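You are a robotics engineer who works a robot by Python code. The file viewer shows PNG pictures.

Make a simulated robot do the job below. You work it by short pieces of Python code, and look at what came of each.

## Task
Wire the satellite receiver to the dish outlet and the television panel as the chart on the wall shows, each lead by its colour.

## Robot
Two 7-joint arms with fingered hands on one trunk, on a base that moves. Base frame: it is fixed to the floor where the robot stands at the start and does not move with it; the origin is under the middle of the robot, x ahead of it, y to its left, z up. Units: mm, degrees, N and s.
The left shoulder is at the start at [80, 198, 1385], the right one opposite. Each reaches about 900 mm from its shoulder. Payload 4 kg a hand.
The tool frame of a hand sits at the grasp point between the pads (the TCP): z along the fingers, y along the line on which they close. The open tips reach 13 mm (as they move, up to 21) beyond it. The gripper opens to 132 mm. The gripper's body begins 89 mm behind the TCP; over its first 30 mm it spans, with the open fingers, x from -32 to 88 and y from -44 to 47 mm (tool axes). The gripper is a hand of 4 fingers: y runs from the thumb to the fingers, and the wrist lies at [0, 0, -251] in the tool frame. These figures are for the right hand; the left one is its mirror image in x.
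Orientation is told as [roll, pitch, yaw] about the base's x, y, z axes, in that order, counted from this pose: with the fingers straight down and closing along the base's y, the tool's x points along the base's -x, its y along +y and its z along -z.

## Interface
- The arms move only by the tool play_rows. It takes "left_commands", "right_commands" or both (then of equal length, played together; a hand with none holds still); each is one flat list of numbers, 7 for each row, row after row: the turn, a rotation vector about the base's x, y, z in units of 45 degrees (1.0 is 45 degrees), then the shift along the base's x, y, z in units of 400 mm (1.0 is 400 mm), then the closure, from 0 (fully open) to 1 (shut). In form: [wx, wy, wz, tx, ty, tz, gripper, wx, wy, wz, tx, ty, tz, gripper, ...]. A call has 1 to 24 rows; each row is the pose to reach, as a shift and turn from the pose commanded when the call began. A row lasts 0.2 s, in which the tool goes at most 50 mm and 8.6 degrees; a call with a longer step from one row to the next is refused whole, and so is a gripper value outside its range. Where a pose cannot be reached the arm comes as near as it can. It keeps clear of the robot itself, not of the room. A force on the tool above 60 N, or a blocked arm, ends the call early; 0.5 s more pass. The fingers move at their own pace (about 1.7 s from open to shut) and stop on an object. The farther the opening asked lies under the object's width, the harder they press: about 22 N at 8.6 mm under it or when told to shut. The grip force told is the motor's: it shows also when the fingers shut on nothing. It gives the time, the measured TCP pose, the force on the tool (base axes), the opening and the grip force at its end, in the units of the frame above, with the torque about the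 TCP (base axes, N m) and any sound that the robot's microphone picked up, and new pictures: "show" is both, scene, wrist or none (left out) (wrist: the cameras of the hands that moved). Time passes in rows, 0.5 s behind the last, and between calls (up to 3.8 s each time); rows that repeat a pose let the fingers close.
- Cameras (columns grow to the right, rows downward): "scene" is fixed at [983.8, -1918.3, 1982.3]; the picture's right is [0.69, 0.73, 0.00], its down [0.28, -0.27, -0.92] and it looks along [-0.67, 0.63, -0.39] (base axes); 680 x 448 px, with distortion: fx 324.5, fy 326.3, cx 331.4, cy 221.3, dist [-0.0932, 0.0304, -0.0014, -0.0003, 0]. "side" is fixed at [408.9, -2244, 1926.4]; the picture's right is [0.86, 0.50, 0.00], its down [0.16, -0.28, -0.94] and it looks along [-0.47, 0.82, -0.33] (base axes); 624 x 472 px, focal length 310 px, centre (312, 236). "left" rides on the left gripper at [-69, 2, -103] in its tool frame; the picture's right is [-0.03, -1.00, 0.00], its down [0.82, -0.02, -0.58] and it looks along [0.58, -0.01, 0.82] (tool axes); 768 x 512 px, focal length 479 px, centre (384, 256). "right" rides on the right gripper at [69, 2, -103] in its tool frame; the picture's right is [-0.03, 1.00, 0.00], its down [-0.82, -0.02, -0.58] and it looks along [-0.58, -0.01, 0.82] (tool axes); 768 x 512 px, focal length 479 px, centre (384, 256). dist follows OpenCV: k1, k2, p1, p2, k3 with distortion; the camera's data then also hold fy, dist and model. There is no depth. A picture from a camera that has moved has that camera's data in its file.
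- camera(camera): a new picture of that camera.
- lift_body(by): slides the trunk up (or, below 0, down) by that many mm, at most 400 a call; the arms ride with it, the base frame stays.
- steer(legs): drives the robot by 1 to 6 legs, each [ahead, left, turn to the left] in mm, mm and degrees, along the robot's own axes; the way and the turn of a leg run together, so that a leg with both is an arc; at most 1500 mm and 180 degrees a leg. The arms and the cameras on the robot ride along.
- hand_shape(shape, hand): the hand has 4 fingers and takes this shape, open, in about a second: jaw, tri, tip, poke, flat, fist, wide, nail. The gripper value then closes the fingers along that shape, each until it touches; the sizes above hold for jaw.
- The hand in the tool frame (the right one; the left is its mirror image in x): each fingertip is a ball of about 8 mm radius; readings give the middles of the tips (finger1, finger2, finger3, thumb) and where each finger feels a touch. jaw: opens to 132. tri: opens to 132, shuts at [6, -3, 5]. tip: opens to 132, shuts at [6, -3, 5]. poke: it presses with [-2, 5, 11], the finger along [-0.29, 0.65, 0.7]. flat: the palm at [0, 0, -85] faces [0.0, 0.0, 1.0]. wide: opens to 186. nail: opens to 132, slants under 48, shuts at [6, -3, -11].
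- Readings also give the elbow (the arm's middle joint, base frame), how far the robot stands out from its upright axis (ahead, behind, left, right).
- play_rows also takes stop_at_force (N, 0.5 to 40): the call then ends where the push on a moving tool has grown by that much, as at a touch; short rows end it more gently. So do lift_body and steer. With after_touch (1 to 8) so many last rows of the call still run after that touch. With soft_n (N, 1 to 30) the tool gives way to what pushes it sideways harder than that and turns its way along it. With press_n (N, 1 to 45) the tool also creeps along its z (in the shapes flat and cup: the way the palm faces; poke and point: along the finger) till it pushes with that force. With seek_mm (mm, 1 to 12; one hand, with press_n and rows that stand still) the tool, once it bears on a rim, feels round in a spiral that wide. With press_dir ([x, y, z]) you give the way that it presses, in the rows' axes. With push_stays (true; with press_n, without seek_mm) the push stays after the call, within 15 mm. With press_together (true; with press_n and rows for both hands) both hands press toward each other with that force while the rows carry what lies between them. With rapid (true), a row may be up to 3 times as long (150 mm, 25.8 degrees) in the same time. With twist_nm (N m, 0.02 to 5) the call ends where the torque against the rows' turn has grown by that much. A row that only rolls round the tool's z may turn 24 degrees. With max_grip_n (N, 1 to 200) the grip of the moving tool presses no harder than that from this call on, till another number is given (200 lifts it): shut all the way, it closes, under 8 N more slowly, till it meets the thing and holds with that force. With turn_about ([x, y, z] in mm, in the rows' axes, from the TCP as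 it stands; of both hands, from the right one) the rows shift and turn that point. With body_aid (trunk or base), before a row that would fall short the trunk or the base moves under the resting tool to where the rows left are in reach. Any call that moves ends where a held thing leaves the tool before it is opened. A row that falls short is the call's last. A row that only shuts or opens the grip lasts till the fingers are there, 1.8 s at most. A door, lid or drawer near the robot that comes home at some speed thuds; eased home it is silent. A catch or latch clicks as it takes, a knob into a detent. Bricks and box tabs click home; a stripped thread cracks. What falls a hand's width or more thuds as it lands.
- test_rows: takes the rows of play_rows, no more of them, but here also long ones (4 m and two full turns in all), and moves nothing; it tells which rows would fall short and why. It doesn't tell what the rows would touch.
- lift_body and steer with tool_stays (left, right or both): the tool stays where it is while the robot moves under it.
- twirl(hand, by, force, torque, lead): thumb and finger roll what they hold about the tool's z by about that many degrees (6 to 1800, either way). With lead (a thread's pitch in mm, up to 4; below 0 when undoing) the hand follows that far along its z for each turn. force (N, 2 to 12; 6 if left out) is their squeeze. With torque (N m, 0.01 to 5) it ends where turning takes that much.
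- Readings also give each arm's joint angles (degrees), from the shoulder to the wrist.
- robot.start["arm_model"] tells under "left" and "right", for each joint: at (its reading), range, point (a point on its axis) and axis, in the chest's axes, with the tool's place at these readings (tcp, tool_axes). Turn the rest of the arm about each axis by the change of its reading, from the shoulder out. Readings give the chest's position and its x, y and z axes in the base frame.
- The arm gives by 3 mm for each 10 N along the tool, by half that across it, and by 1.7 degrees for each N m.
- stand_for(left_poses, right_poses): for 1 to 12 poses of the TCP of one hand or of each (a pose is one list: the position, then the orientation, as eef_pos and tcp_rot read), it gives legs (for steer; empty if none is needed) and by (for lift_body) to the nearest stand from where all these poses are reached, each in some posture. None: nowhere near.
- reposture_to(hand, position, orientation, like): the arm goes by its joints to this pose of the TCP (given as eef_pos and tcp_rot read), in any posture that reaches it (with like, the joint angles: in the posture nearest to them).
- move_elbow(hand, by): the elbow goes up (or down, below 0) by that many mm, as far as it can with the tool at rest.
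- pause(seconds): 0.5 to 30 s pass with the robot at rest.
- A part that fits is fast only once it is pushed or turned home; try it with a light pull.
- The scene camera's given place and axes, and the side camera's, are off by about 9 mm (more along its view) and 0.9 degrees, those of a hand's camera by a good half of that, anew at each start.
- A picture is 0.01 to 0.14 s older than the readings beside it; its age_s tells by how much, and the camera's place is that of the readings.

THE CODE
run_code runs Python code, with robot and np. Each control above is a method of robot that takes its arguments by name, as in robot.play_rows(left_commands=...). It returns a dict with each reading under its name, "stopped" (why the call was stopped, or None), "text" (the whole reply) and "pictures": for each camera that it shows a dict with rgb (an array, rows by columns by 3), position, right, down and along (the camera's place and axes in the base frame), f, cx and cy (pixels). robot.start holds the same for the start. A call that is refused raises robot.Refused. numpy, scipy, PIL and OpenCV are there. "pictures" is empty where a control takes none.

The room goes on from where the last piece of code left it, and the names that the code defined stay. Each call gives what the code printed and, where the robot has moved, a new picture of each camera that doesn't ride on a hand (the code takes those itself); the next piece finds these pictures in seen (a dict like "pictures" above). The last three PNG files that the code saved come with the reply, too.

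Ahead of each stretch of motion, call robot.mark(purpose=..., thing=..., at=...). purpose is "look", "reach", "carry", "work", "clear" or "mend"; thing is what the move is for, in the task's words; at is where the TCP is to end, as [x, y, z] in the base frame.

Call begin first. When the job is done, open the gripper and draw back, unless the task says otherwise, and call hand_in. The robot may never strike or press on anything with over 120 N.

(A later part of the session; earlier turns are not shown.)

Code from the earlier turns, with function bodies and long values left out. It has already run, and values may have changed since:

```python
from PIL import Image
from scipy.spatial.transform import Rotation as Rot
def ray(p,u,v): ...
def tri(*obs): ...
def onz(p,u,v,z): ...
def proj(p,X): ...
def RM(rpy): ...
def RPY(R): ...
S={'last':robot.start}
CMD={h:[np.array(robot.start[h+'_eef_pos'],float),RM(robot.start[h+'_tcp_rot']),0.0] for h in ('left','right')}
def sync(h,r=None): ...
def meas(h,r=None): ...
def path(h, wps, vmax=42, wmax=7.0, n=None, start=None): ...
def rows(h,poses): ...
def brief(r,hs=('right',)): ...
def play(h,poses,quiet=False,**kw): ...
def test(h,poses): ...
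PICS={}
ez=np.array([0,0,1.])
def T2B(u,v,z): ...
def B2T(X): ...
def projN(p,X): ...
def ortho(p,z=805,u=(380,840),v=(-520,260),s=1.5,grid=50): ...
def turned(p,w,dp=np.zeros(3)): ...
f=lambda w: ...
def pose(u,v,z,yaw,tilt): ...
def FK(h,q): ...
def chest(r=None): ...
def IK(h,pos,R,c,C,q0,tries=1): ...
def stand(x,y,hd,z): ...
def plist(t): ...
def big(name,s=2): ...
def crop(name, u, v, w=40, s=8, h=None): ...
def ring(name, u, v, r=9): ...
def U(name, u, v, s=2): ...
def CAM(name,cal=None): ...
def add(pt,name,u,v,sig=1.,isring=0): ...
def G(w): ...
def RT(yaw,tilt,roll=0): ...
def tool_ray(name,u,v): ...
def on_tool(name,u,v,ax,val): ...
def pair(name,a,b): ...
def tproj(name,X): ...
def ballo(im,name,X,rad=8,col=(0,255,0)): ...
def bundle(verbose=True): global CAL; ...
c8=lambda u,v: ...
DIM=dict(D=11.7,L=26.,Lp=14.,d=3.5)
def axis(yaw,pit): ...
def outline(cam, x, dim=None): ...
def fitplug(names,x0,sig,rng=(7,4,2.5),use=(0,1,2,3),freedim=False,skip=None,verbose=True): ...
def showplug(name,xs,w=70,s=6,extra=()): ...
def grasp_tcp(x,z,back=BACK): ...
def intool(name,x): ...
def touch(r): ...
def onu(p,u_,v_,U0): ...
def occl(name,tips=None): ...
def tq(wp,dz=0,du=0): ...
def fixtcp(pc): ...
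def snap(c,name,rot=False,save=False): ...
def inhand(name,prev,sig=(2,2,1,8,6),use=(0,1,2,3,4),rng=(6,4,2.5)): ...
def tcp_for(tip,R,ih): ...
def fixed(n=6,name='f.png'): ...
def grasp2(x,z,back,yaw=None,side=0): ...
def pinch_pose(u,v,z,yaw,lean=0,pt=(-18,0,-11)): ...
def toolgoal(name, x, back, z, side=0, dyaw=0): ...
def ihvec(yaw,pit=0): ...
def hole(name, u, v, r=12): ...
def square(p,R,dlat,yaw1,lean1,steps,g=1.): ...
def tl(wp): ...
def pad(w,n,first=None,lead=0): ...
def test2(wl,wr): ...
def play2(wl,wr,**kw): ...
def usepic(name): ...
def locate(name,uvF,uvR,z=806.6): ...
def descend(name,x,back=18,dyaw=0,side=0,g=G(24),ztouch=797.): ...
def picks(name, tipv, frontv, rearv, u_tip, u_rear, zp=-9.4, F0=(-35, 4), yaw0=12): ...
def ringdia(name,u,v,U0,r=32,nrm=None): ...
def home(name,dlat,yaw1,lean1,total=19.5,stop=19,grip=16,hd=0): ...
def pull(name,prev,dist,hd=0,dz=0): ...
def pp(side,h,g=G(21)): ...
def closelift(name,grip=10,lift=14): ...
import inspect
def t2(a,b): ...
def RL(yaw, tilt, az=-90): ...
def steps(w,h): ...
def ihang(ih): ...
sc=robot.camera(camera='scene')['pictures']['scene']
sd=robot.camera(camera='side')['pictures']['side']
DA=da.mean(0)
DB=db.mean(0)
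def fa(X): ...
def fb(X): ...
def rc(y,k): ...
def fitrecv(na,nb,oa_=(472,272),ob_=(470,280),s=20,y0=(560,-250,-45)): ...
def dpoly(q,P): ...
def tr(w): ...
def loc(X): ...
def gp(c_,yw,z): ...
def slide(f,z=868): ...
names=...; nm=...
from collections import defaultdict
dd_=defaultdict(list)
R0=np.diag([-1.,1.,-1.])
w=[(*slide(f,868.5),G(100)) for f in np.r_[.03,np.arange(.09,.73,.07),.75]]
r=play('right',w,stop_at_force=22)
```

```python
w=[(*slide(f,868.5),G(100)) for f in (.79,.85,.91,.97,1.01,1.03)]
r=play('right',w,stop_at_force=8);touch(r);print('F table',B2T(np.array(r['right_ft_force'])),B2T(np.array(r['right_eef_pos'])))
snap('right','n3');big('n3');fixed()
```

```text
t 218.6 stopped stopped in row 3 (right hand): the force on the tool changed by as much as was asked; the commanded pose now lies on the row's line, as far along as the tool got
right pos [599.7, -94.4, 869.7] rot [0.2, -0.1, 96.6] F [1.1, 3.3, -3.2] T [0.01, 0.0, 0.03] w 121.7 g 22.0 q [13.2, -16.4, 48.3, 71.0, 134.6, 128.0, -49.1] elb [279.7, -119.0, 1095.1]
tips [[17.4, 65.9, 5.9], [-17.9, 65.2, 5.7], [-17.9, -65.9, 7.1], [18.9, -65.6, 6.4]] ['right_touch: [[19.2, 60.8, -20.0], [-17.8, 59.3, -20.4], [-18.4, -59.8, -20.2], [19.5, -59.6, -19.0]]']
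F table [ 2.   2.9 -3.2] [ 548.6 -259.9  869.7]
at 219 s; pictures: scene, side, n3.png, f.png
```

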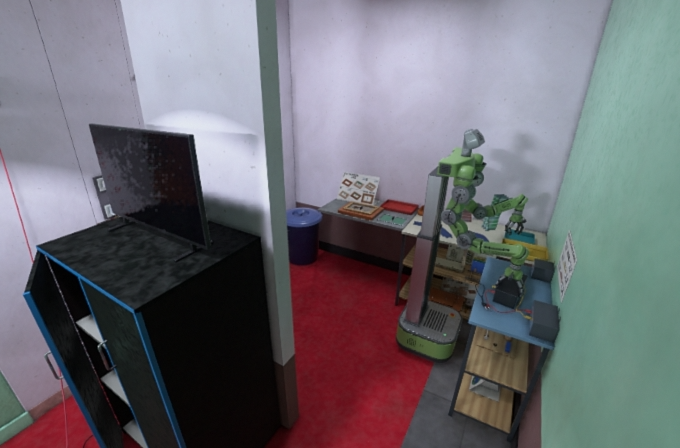

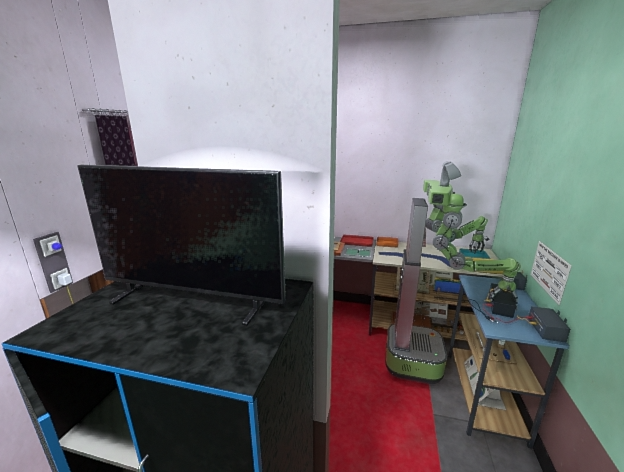

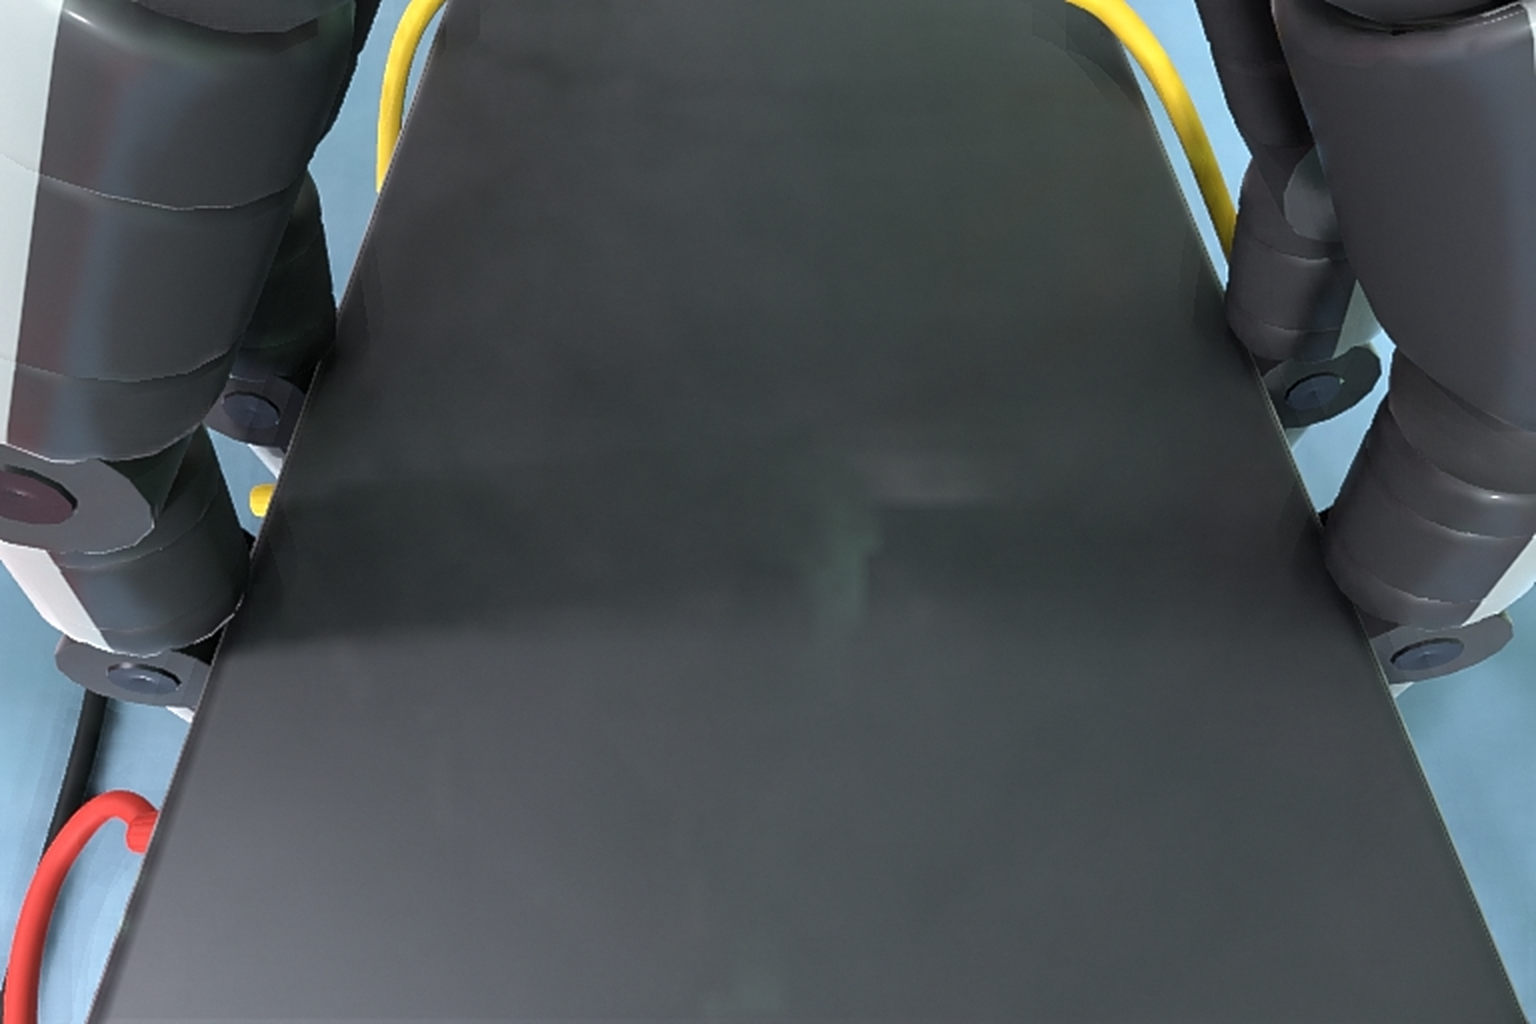

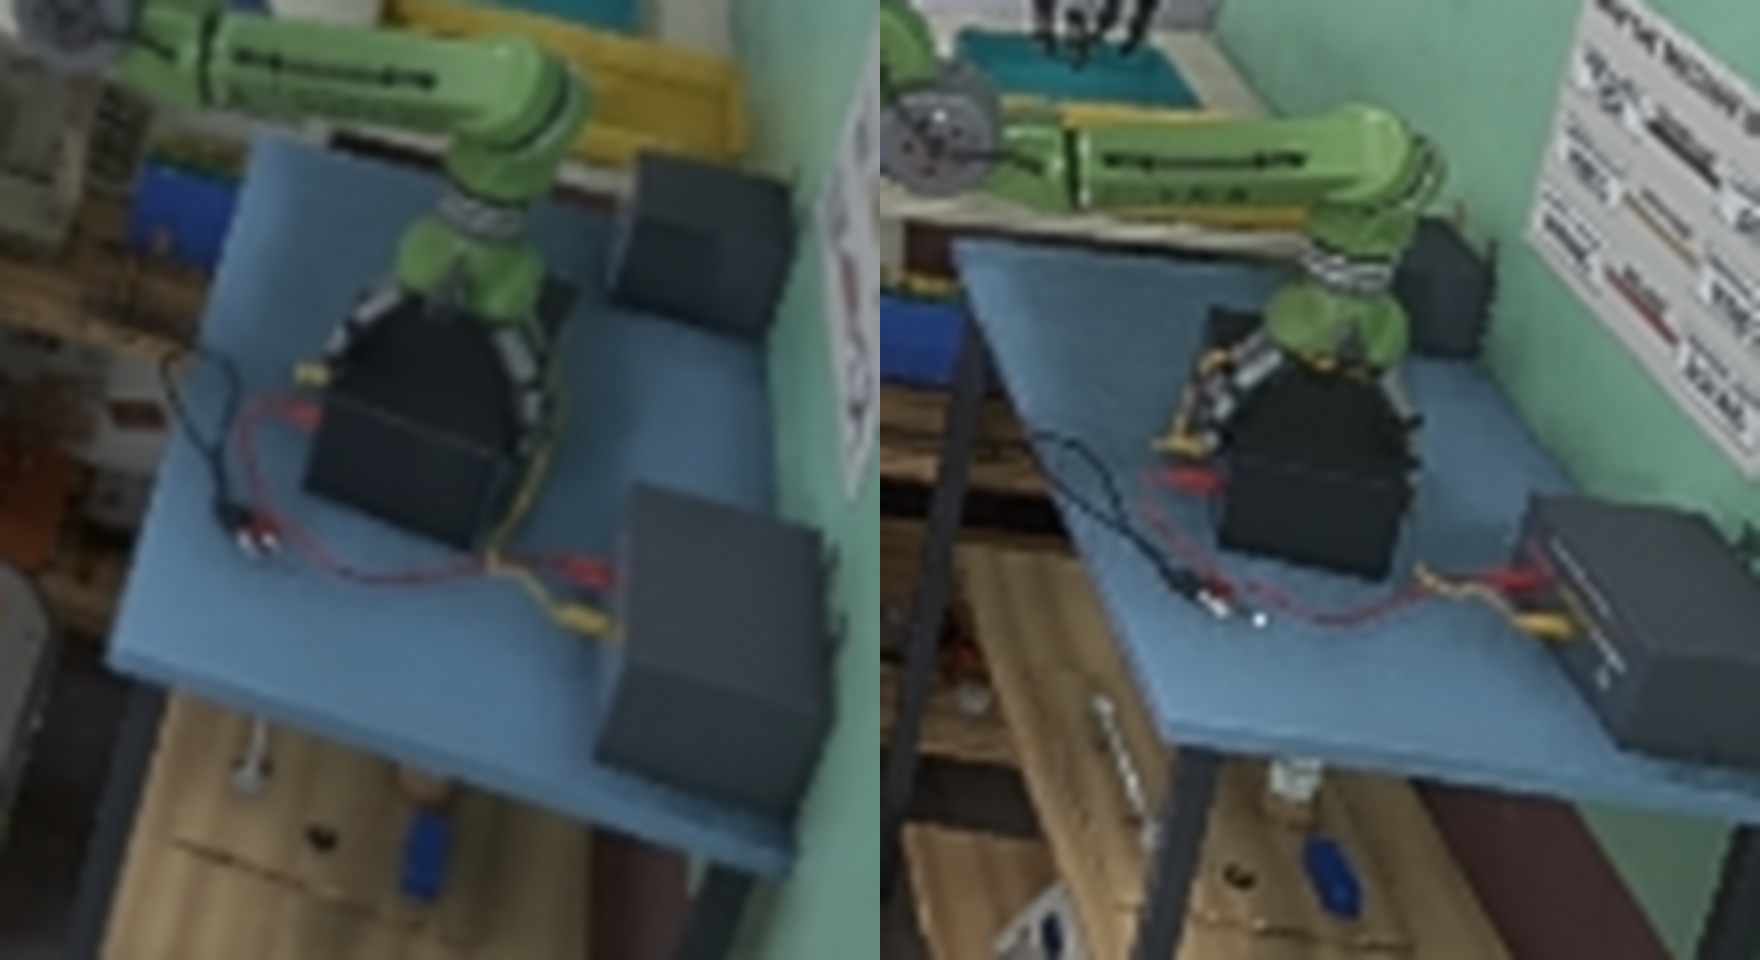

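```python
w=[(*slide(f,868.5),G(100)) for f in (.85,.91,.97,1.01,1.03)]
r=play('right',w,stop_at_force=24);touch(r);print('F table',B2T(np.array(r['right_ft_force'])),B2T(np.array(r['right_eef_pos'])))
snap('right','n3');big('n3');fixed()
```

```text
t 220.2 stopped None
right pos [594.0, -79.5, 869.9] rot [0.4, -0.2, 106.0] F [7.1, -3.8, -1.1] T [0.08, 0.43, -0.62] w 119.0 g 21.4 q [10.1, -18.0, 49.6, 71.2, 134.5, 128.1, -55.8] elb [270.6, -116.8, 1096.0]
tips [[18.0, 65.0, 6.0], [-17.8, 64.6, 5.5], [-17.9, -66.1, 6.6], [19.8, -66.4, 6.0]] ['right_touch: [[19.1, 59.7, 6.0], [-17.7, 59.7, 6.0], [-19.2, -60.6, -21.1], [19.4, -59.8, -20.4]]']
F table [ 5.7 -5.7 -1.1] [ 547.4 -244.   869.9]
at 220 s; pictures: scene, side, n3.png, f.png
```

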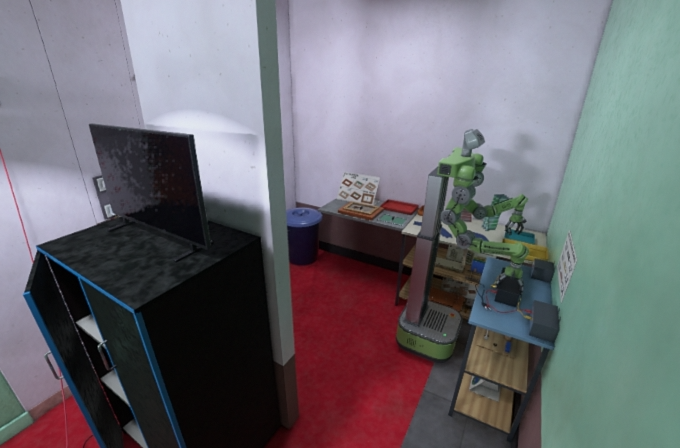

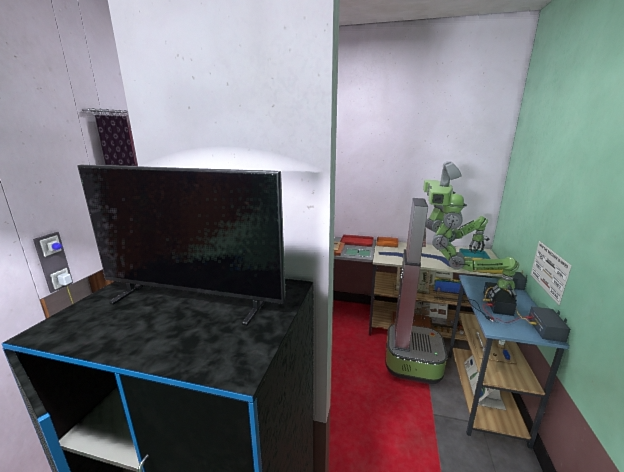

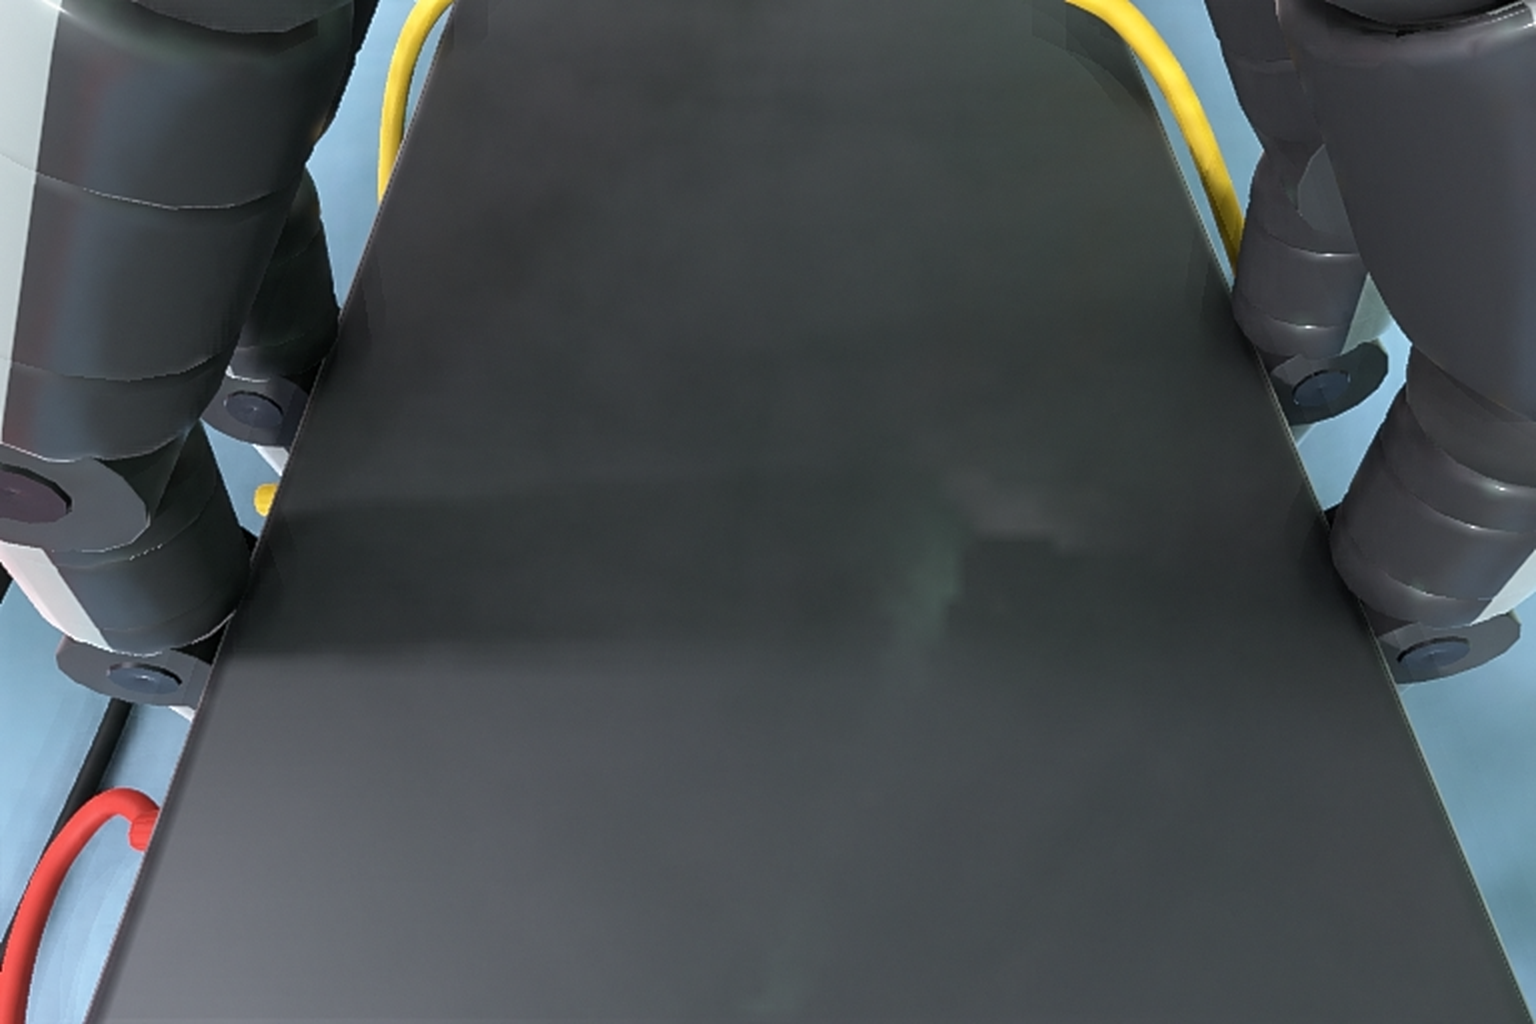

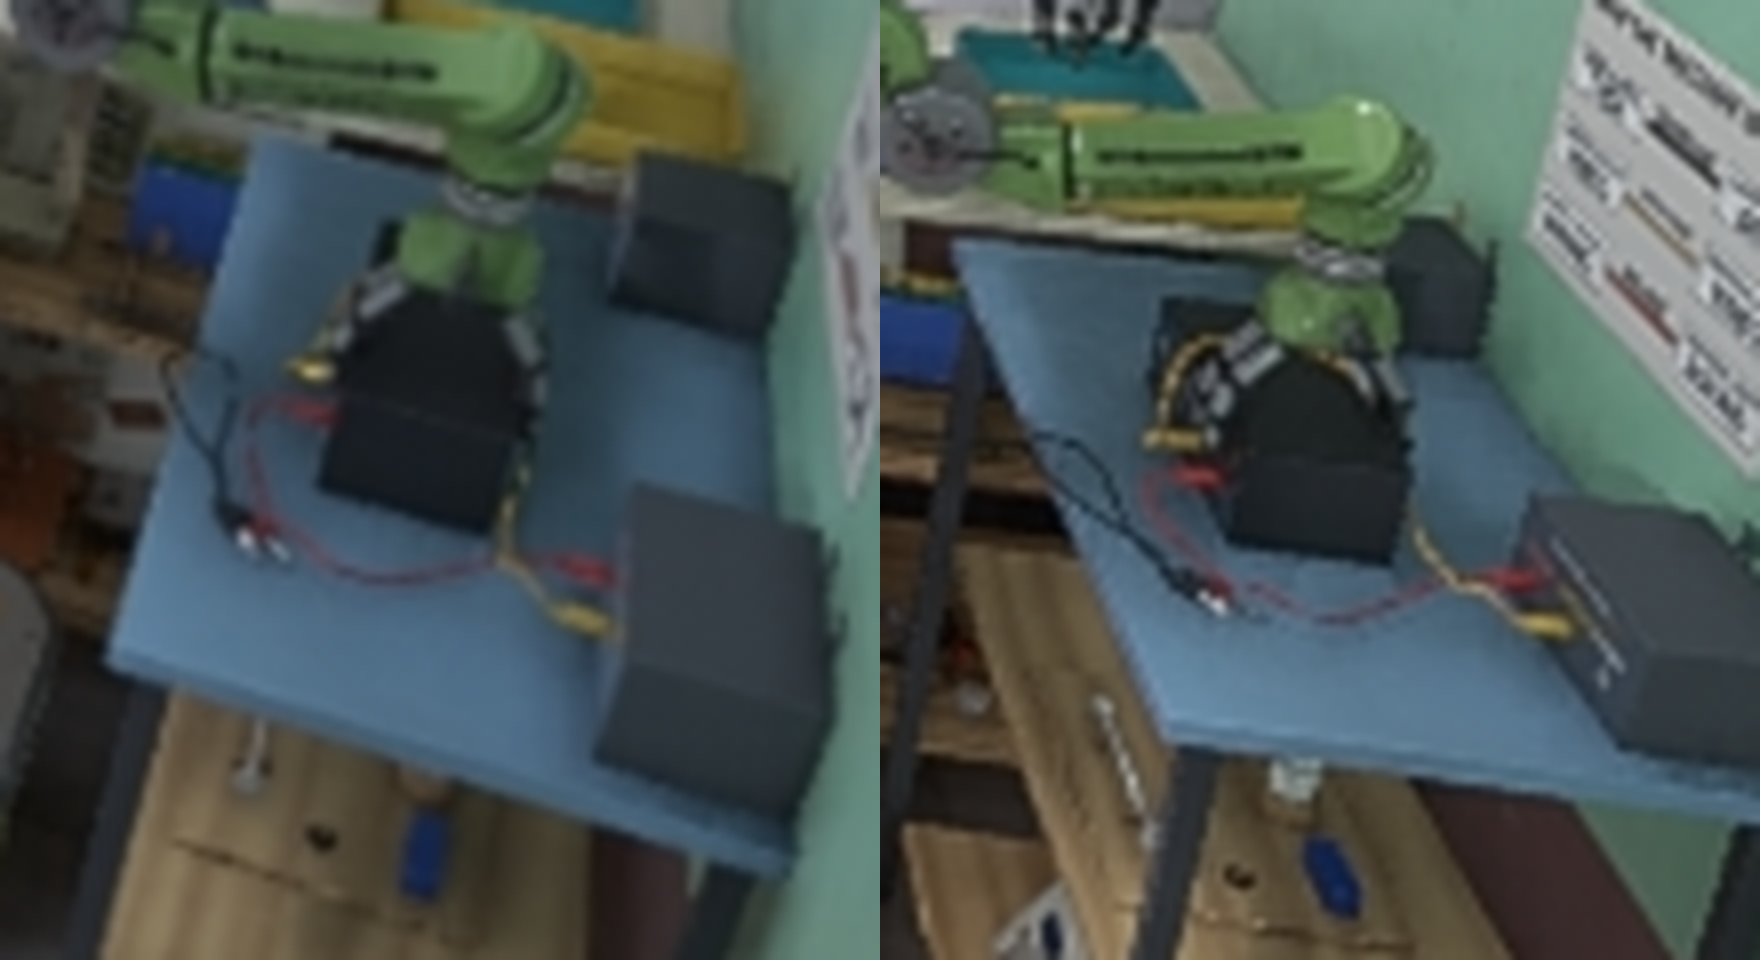

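```python
def sa(q,z=806): return B2T(onz(sc,455+q[0]/8-DA[0],240+q[1]/8-DA[1],z))
def sb(q,z=806): return B2T(onz(sd,450+(q[0]-880)/8-DB[0],245+q[1]/8-DB[1],z))
print([np.round(sa(q)) for q in [(245,542),(230,515),(280,552),(255,530),(222,460),(175,355),(165,375)]])
print([np.round(sb(q)) for q in [(1215,602),(1180,580),(1258,618),(1222,590)]])
p,R,_=CMD['right'];pm=np.array(S['last']['right_eef_pos']);Rm=RM(S['last']['right_tcp_rot'])
ph=T2B(432,-372,885)
wr=path('right',[(pm+ez*48,RT(88,0),0.),(T2B(510,-290,935),RT(45,0),G(100)),(T2B(450,-355,925),RT(-25,0),G(70)),(ph,RT(-58,0),G(60))],n=23,wmax=8,start=(pm,Rm,0.))
print(tr(wr));CM=CMD['right'];CMD['right']=[pm,Rm,0];print(steps(wr,'right'));CMD['right']=CM
```

```text
[array([ 447., -412.,  806.]), array([ 433., -384.,  806.]), array([ 470., -412.,  806.]), array([ 452., -394.,  806.]), array([ 420., -318.,  806.]), array([ 370., -191.,  806.]), array([ 367., -223.,  806.])]
[array([ 452., -410.,  806.]), array([ 434., -384.,  806.]), array([ 478., -425.,  806.]), array([ 462., -391.,  806.])]
every row is in reach
(np.float64(30.448598130841106), np.float64(7.249666221628852))
at 220 s; pictures: scene, side
```

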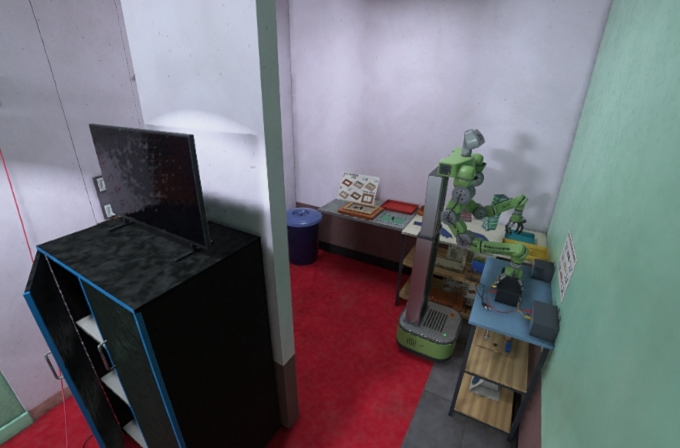

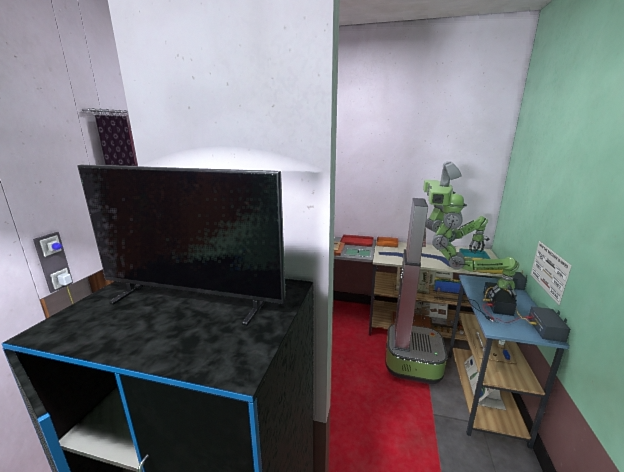

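```python
robot.mark(purpose='clear',thing='satellite receiver',at=[float(v) for v in pm+ez*48])
pm2=pm-ez*1
r=play('right',[(pm2,Rm,G(100)),(pm2,Rm,0.)])
ph=T2B(418,-362,908)
wr=path('right',[(pm+ez*48,RT(88,0),0.),(T2B(510,-290,935),RT(45,0),0.),(T2B(445,-345,930),RT(-25,0),0.),(ph,RT(-58,0),0.)],n=23,wmax=8)
print(steps(wr,'right'),tr(wr))
S['thing']='black lead'
robot.mark(purpose='reach',thing='black lead',at=[float(v) for v in T2B(425,-372,797)])
r=play('right',wr);touch(r)
r=robot.hand_shape(shape='nail',hand='right');S['last']=r;CMD['right'][2]=0.
snap('right','k0');big('k0');fixed()
```

```text
t 221.7 stopped None
right pos [593.1, -83.1, 871.3] rot [0.5, -0.2, 105.7] F [-0.2, 0.1, 0.8] T [0.01, 0.0, -0.03] w 132.2 g 0.0 q [10.8, -17.6, 49.6, 70.7, 134.3, 128.4, -56.3] elb [272.4, -116.5, 1095.5]
(np.float64(30.48598130841117), np.float64(7.258566978193161)) every row is in reach
t 226.8 stopped None
right pos [503.2, -233.0, 908.5] rot [-0.1, 0.0, -41.8] F [1.0, -0.5, 0.6] T [0.0, 0.02, 0.0] w 132.2 g 0.2 q [38.4, -22.6, 36.4, 101.0, 117.4, 151.5, 46.7] elb [216.0, -128.7, 1072.9]
tips [[18.1, 74.2, 6.4], [-17.4, 73.9, 5.0], [-18.0, -73.8, 5.3], [17.7, -73.6, 5.5]] []
at 228 s; pictures: scene, side, k0.png, f.png
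```

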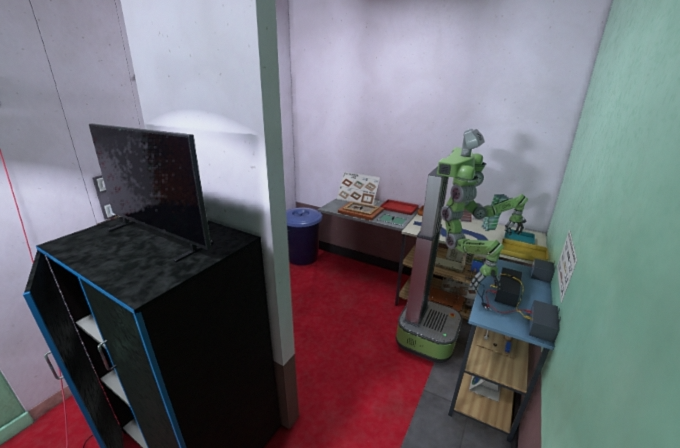

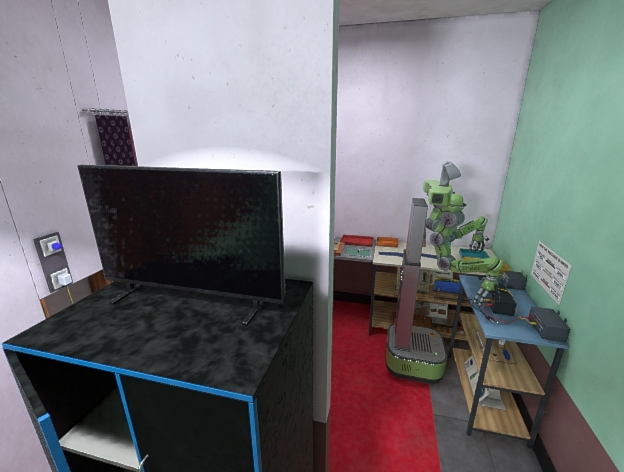

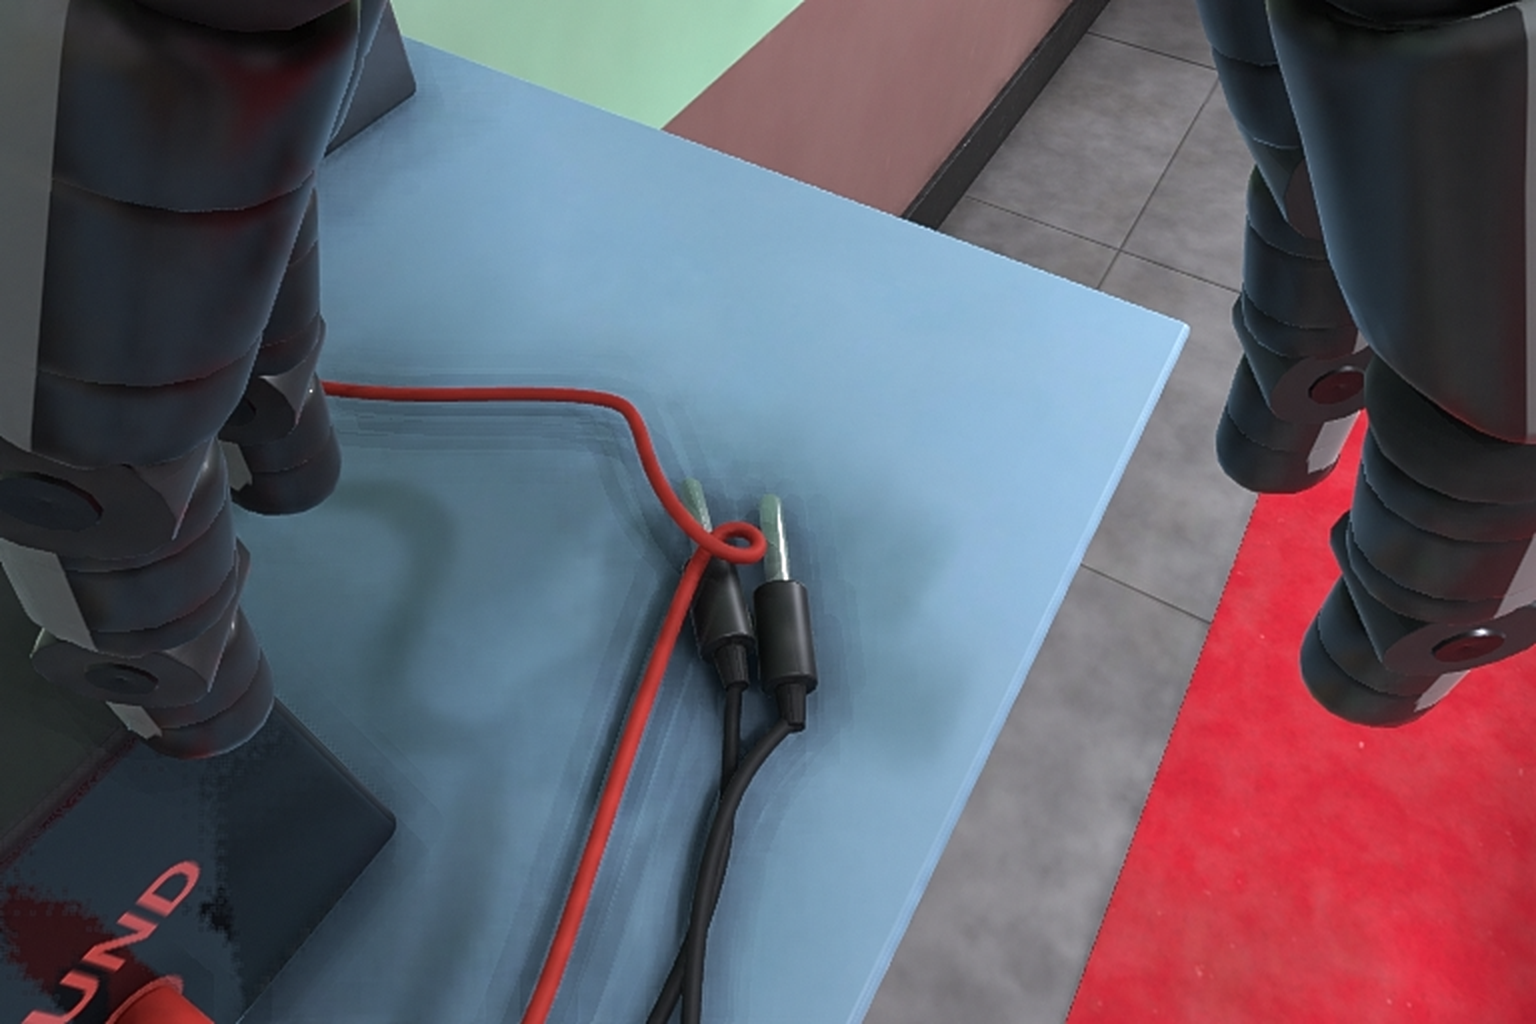

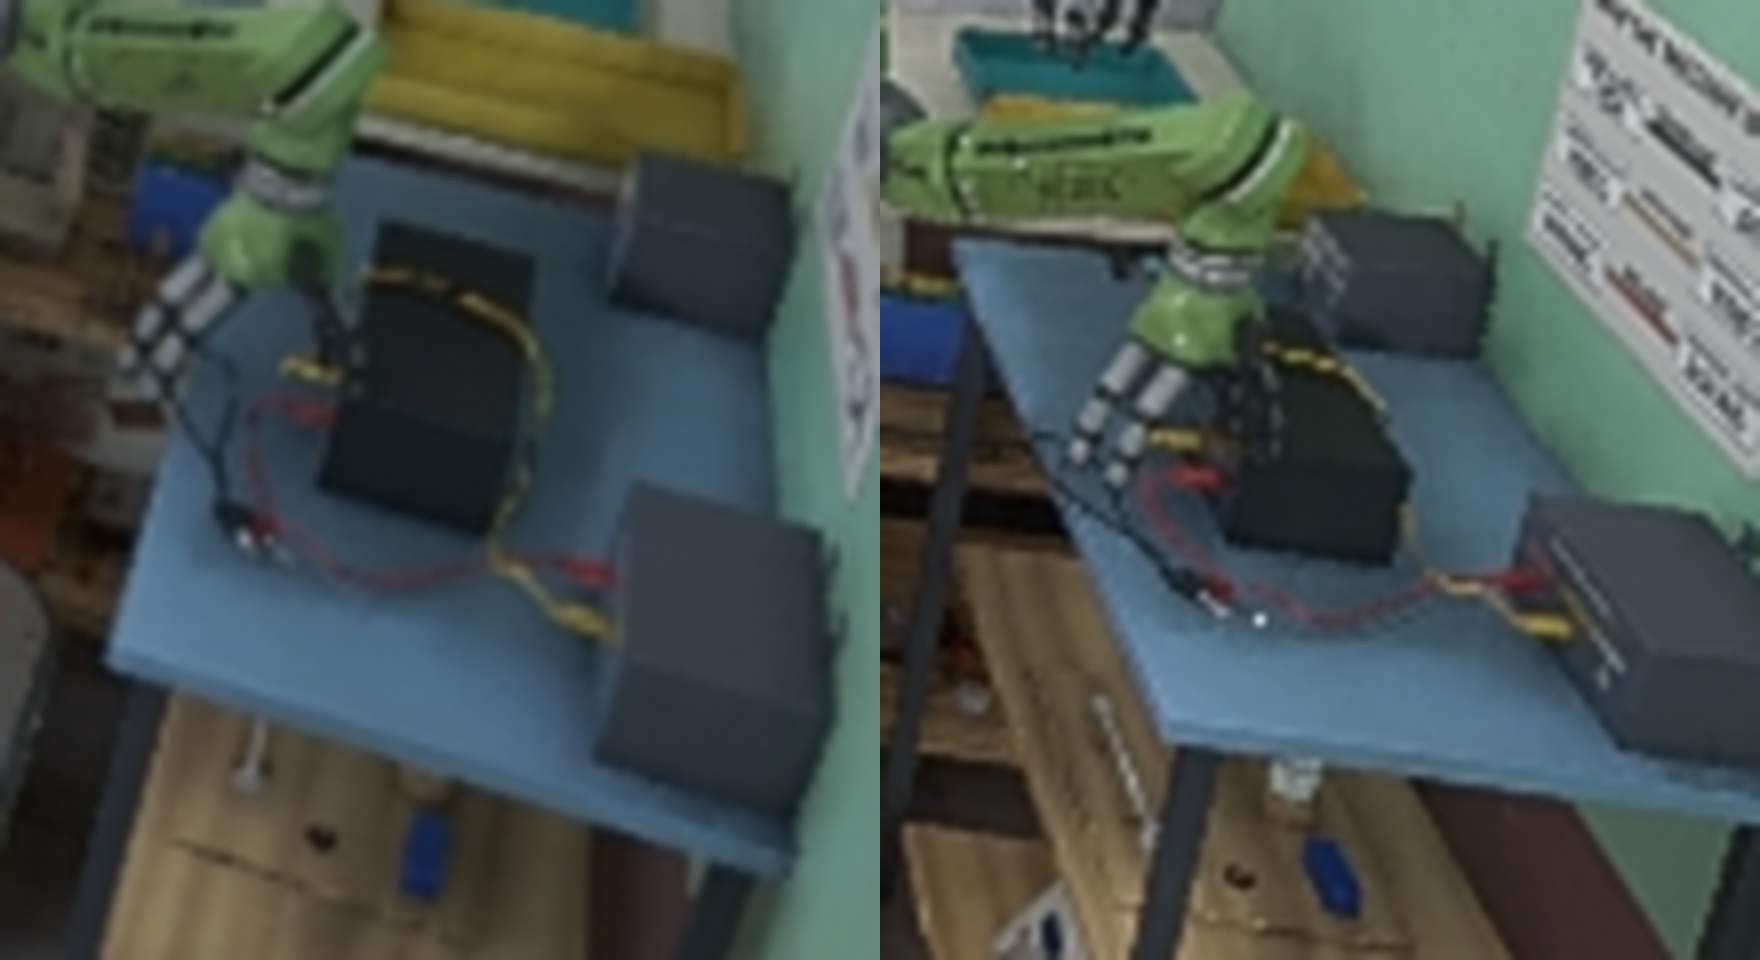

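```python
ims=[robot.camera(camera='right')['pictures']['right']['rgb'].astype(float) for _ in range(8)]
PICS['k0']['rgb']=np.mean(ims,0).astype(np.uint8)
im=crop('k0',370,320,70,6,h=100).point(lambda v:min(255,int(255*(v/255)**.7)));im.save('z.png')
Image.fromarray(ortho(CAM('k0'),z=807,u=(380,520),v=(-460,-290),s=6,grid=10)).save('o.png')
print('recv FR bottom',B2T(onz(*U('k0',397,822),801)),'table corner',B2T(onz(*U('k0',1187,325),801)),B2T(onz(*U('k0',858,1020),801)))
```

```text
recv FR bottom [ 487.2 -318.7  801. ] table corner [ 380.7 -562.   801. ] [ 381.1 -335.4  801. ]
at 228 s; pictures: z.png, o.png
```

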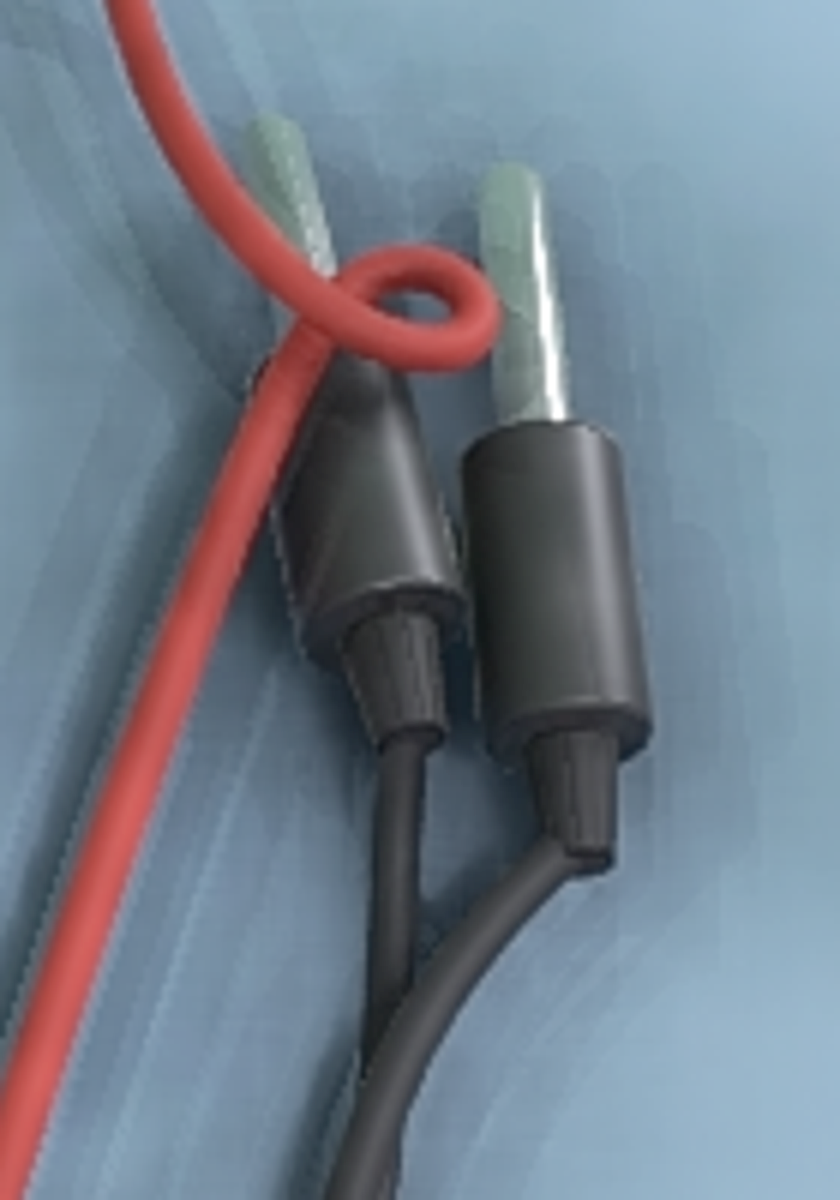

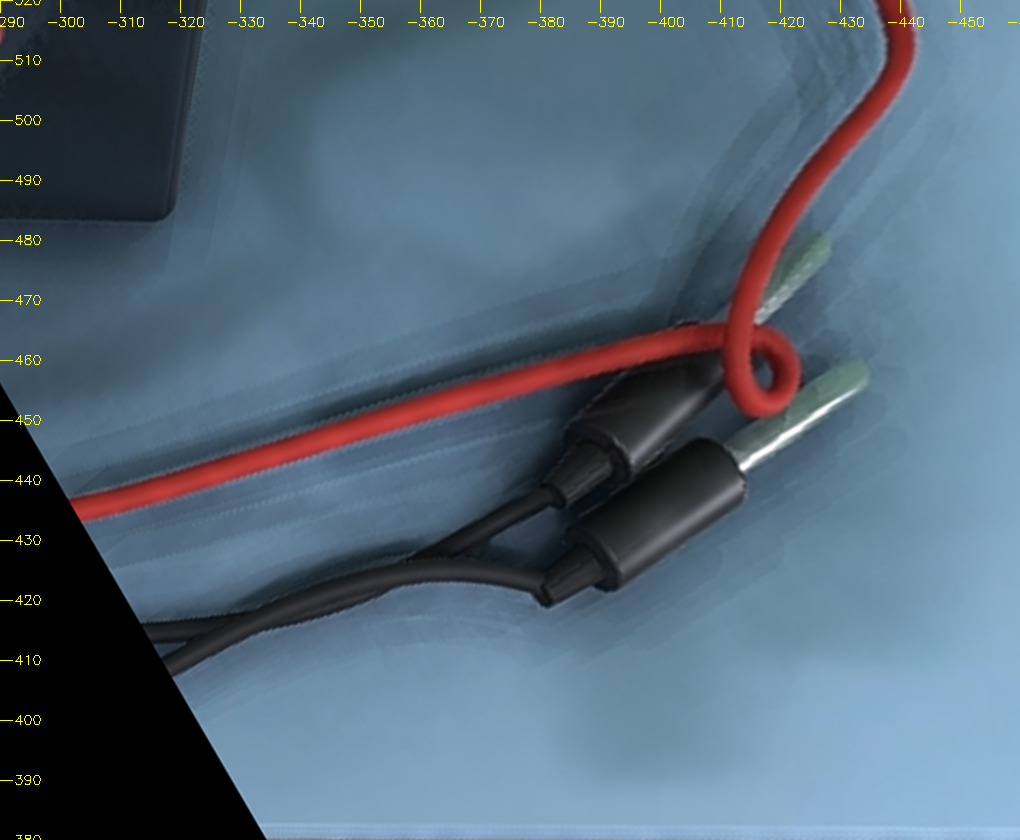

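```python
DIMY=dict(DIM);DIM.update(Lp=30.,d=5.)
xA=fitplug(['k0'],[440.5,-409.5,807,-55,0],[4,4,.15,8,.2],rng=(4,3,2.5),use=(0,1,2,3,4),freedim=True)
def d2(deg): return np.array([np.cos(np.radians(deg)),np.sin(np.radians(deg))])
TIPL=np.array([-18,58,5.]);Rs=RT(-55,-18)
q0=xA[:2]-19*d2(xA[3])+8.5*d2(xA[3]+90)
def tipose(q,z,R=Rs,t=TIPL): return T2B(q[0],q[1],z)-R@t
usepic('k0')
wr=path('right',[(tipose(q0,875),RT(-56,-10),G(100)),(tipose(q0,842),Rs,G(100))],n=8)
print(steps(wr,'right'),tr(wr+[(tipose(q0,810),Rs,G(100)),(tipose(q0+d2(-135)*32,810),Rs,G(100))]),B2T(wr[-1][0]))
robot.mark(purpose='reach',thing='black lead',at=[float(v) for v in tipose(q0,819)])
r=play('right',wr);touch(r)
snap('right','k1');big('k1')
```

```text
plug [ 441.6 -409.1  807.   -54.3   -0.1] tip [ 459.2 -433.7  806.9] rms 1.51 {'D': np.float64(13.200101129090942), 'L': 26.0, 'Lp': np.float64(30.24942299245573), 'd': 5.0}
(np.float64(16.970604308557235), np.float64(2.849193084704805)) every row is in reach [ 381.  -409.2  852.3]
t 229.7 stopped None
right pos [480.2, -285.7, 854.0] rot [-0.1, 18.1, -38.8] F [-0.2, 1.1, 0.7] T [-0.03, -0.01, 0.03] w 95.8 g 0.0 q [50.2, -11.3, 39.6, 70.8, 113.1, 158.4, 26.2] elb [272.6, -164.9, 1081.2]
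tips [[18.2, 57.1, 5.2], [-17.9, 56.0, 4.3], [-18.4, -57.0, 5.0], [17.8, -58.0, 5.3]] []
at 230 s; pictures: scene, side, k1.png
```

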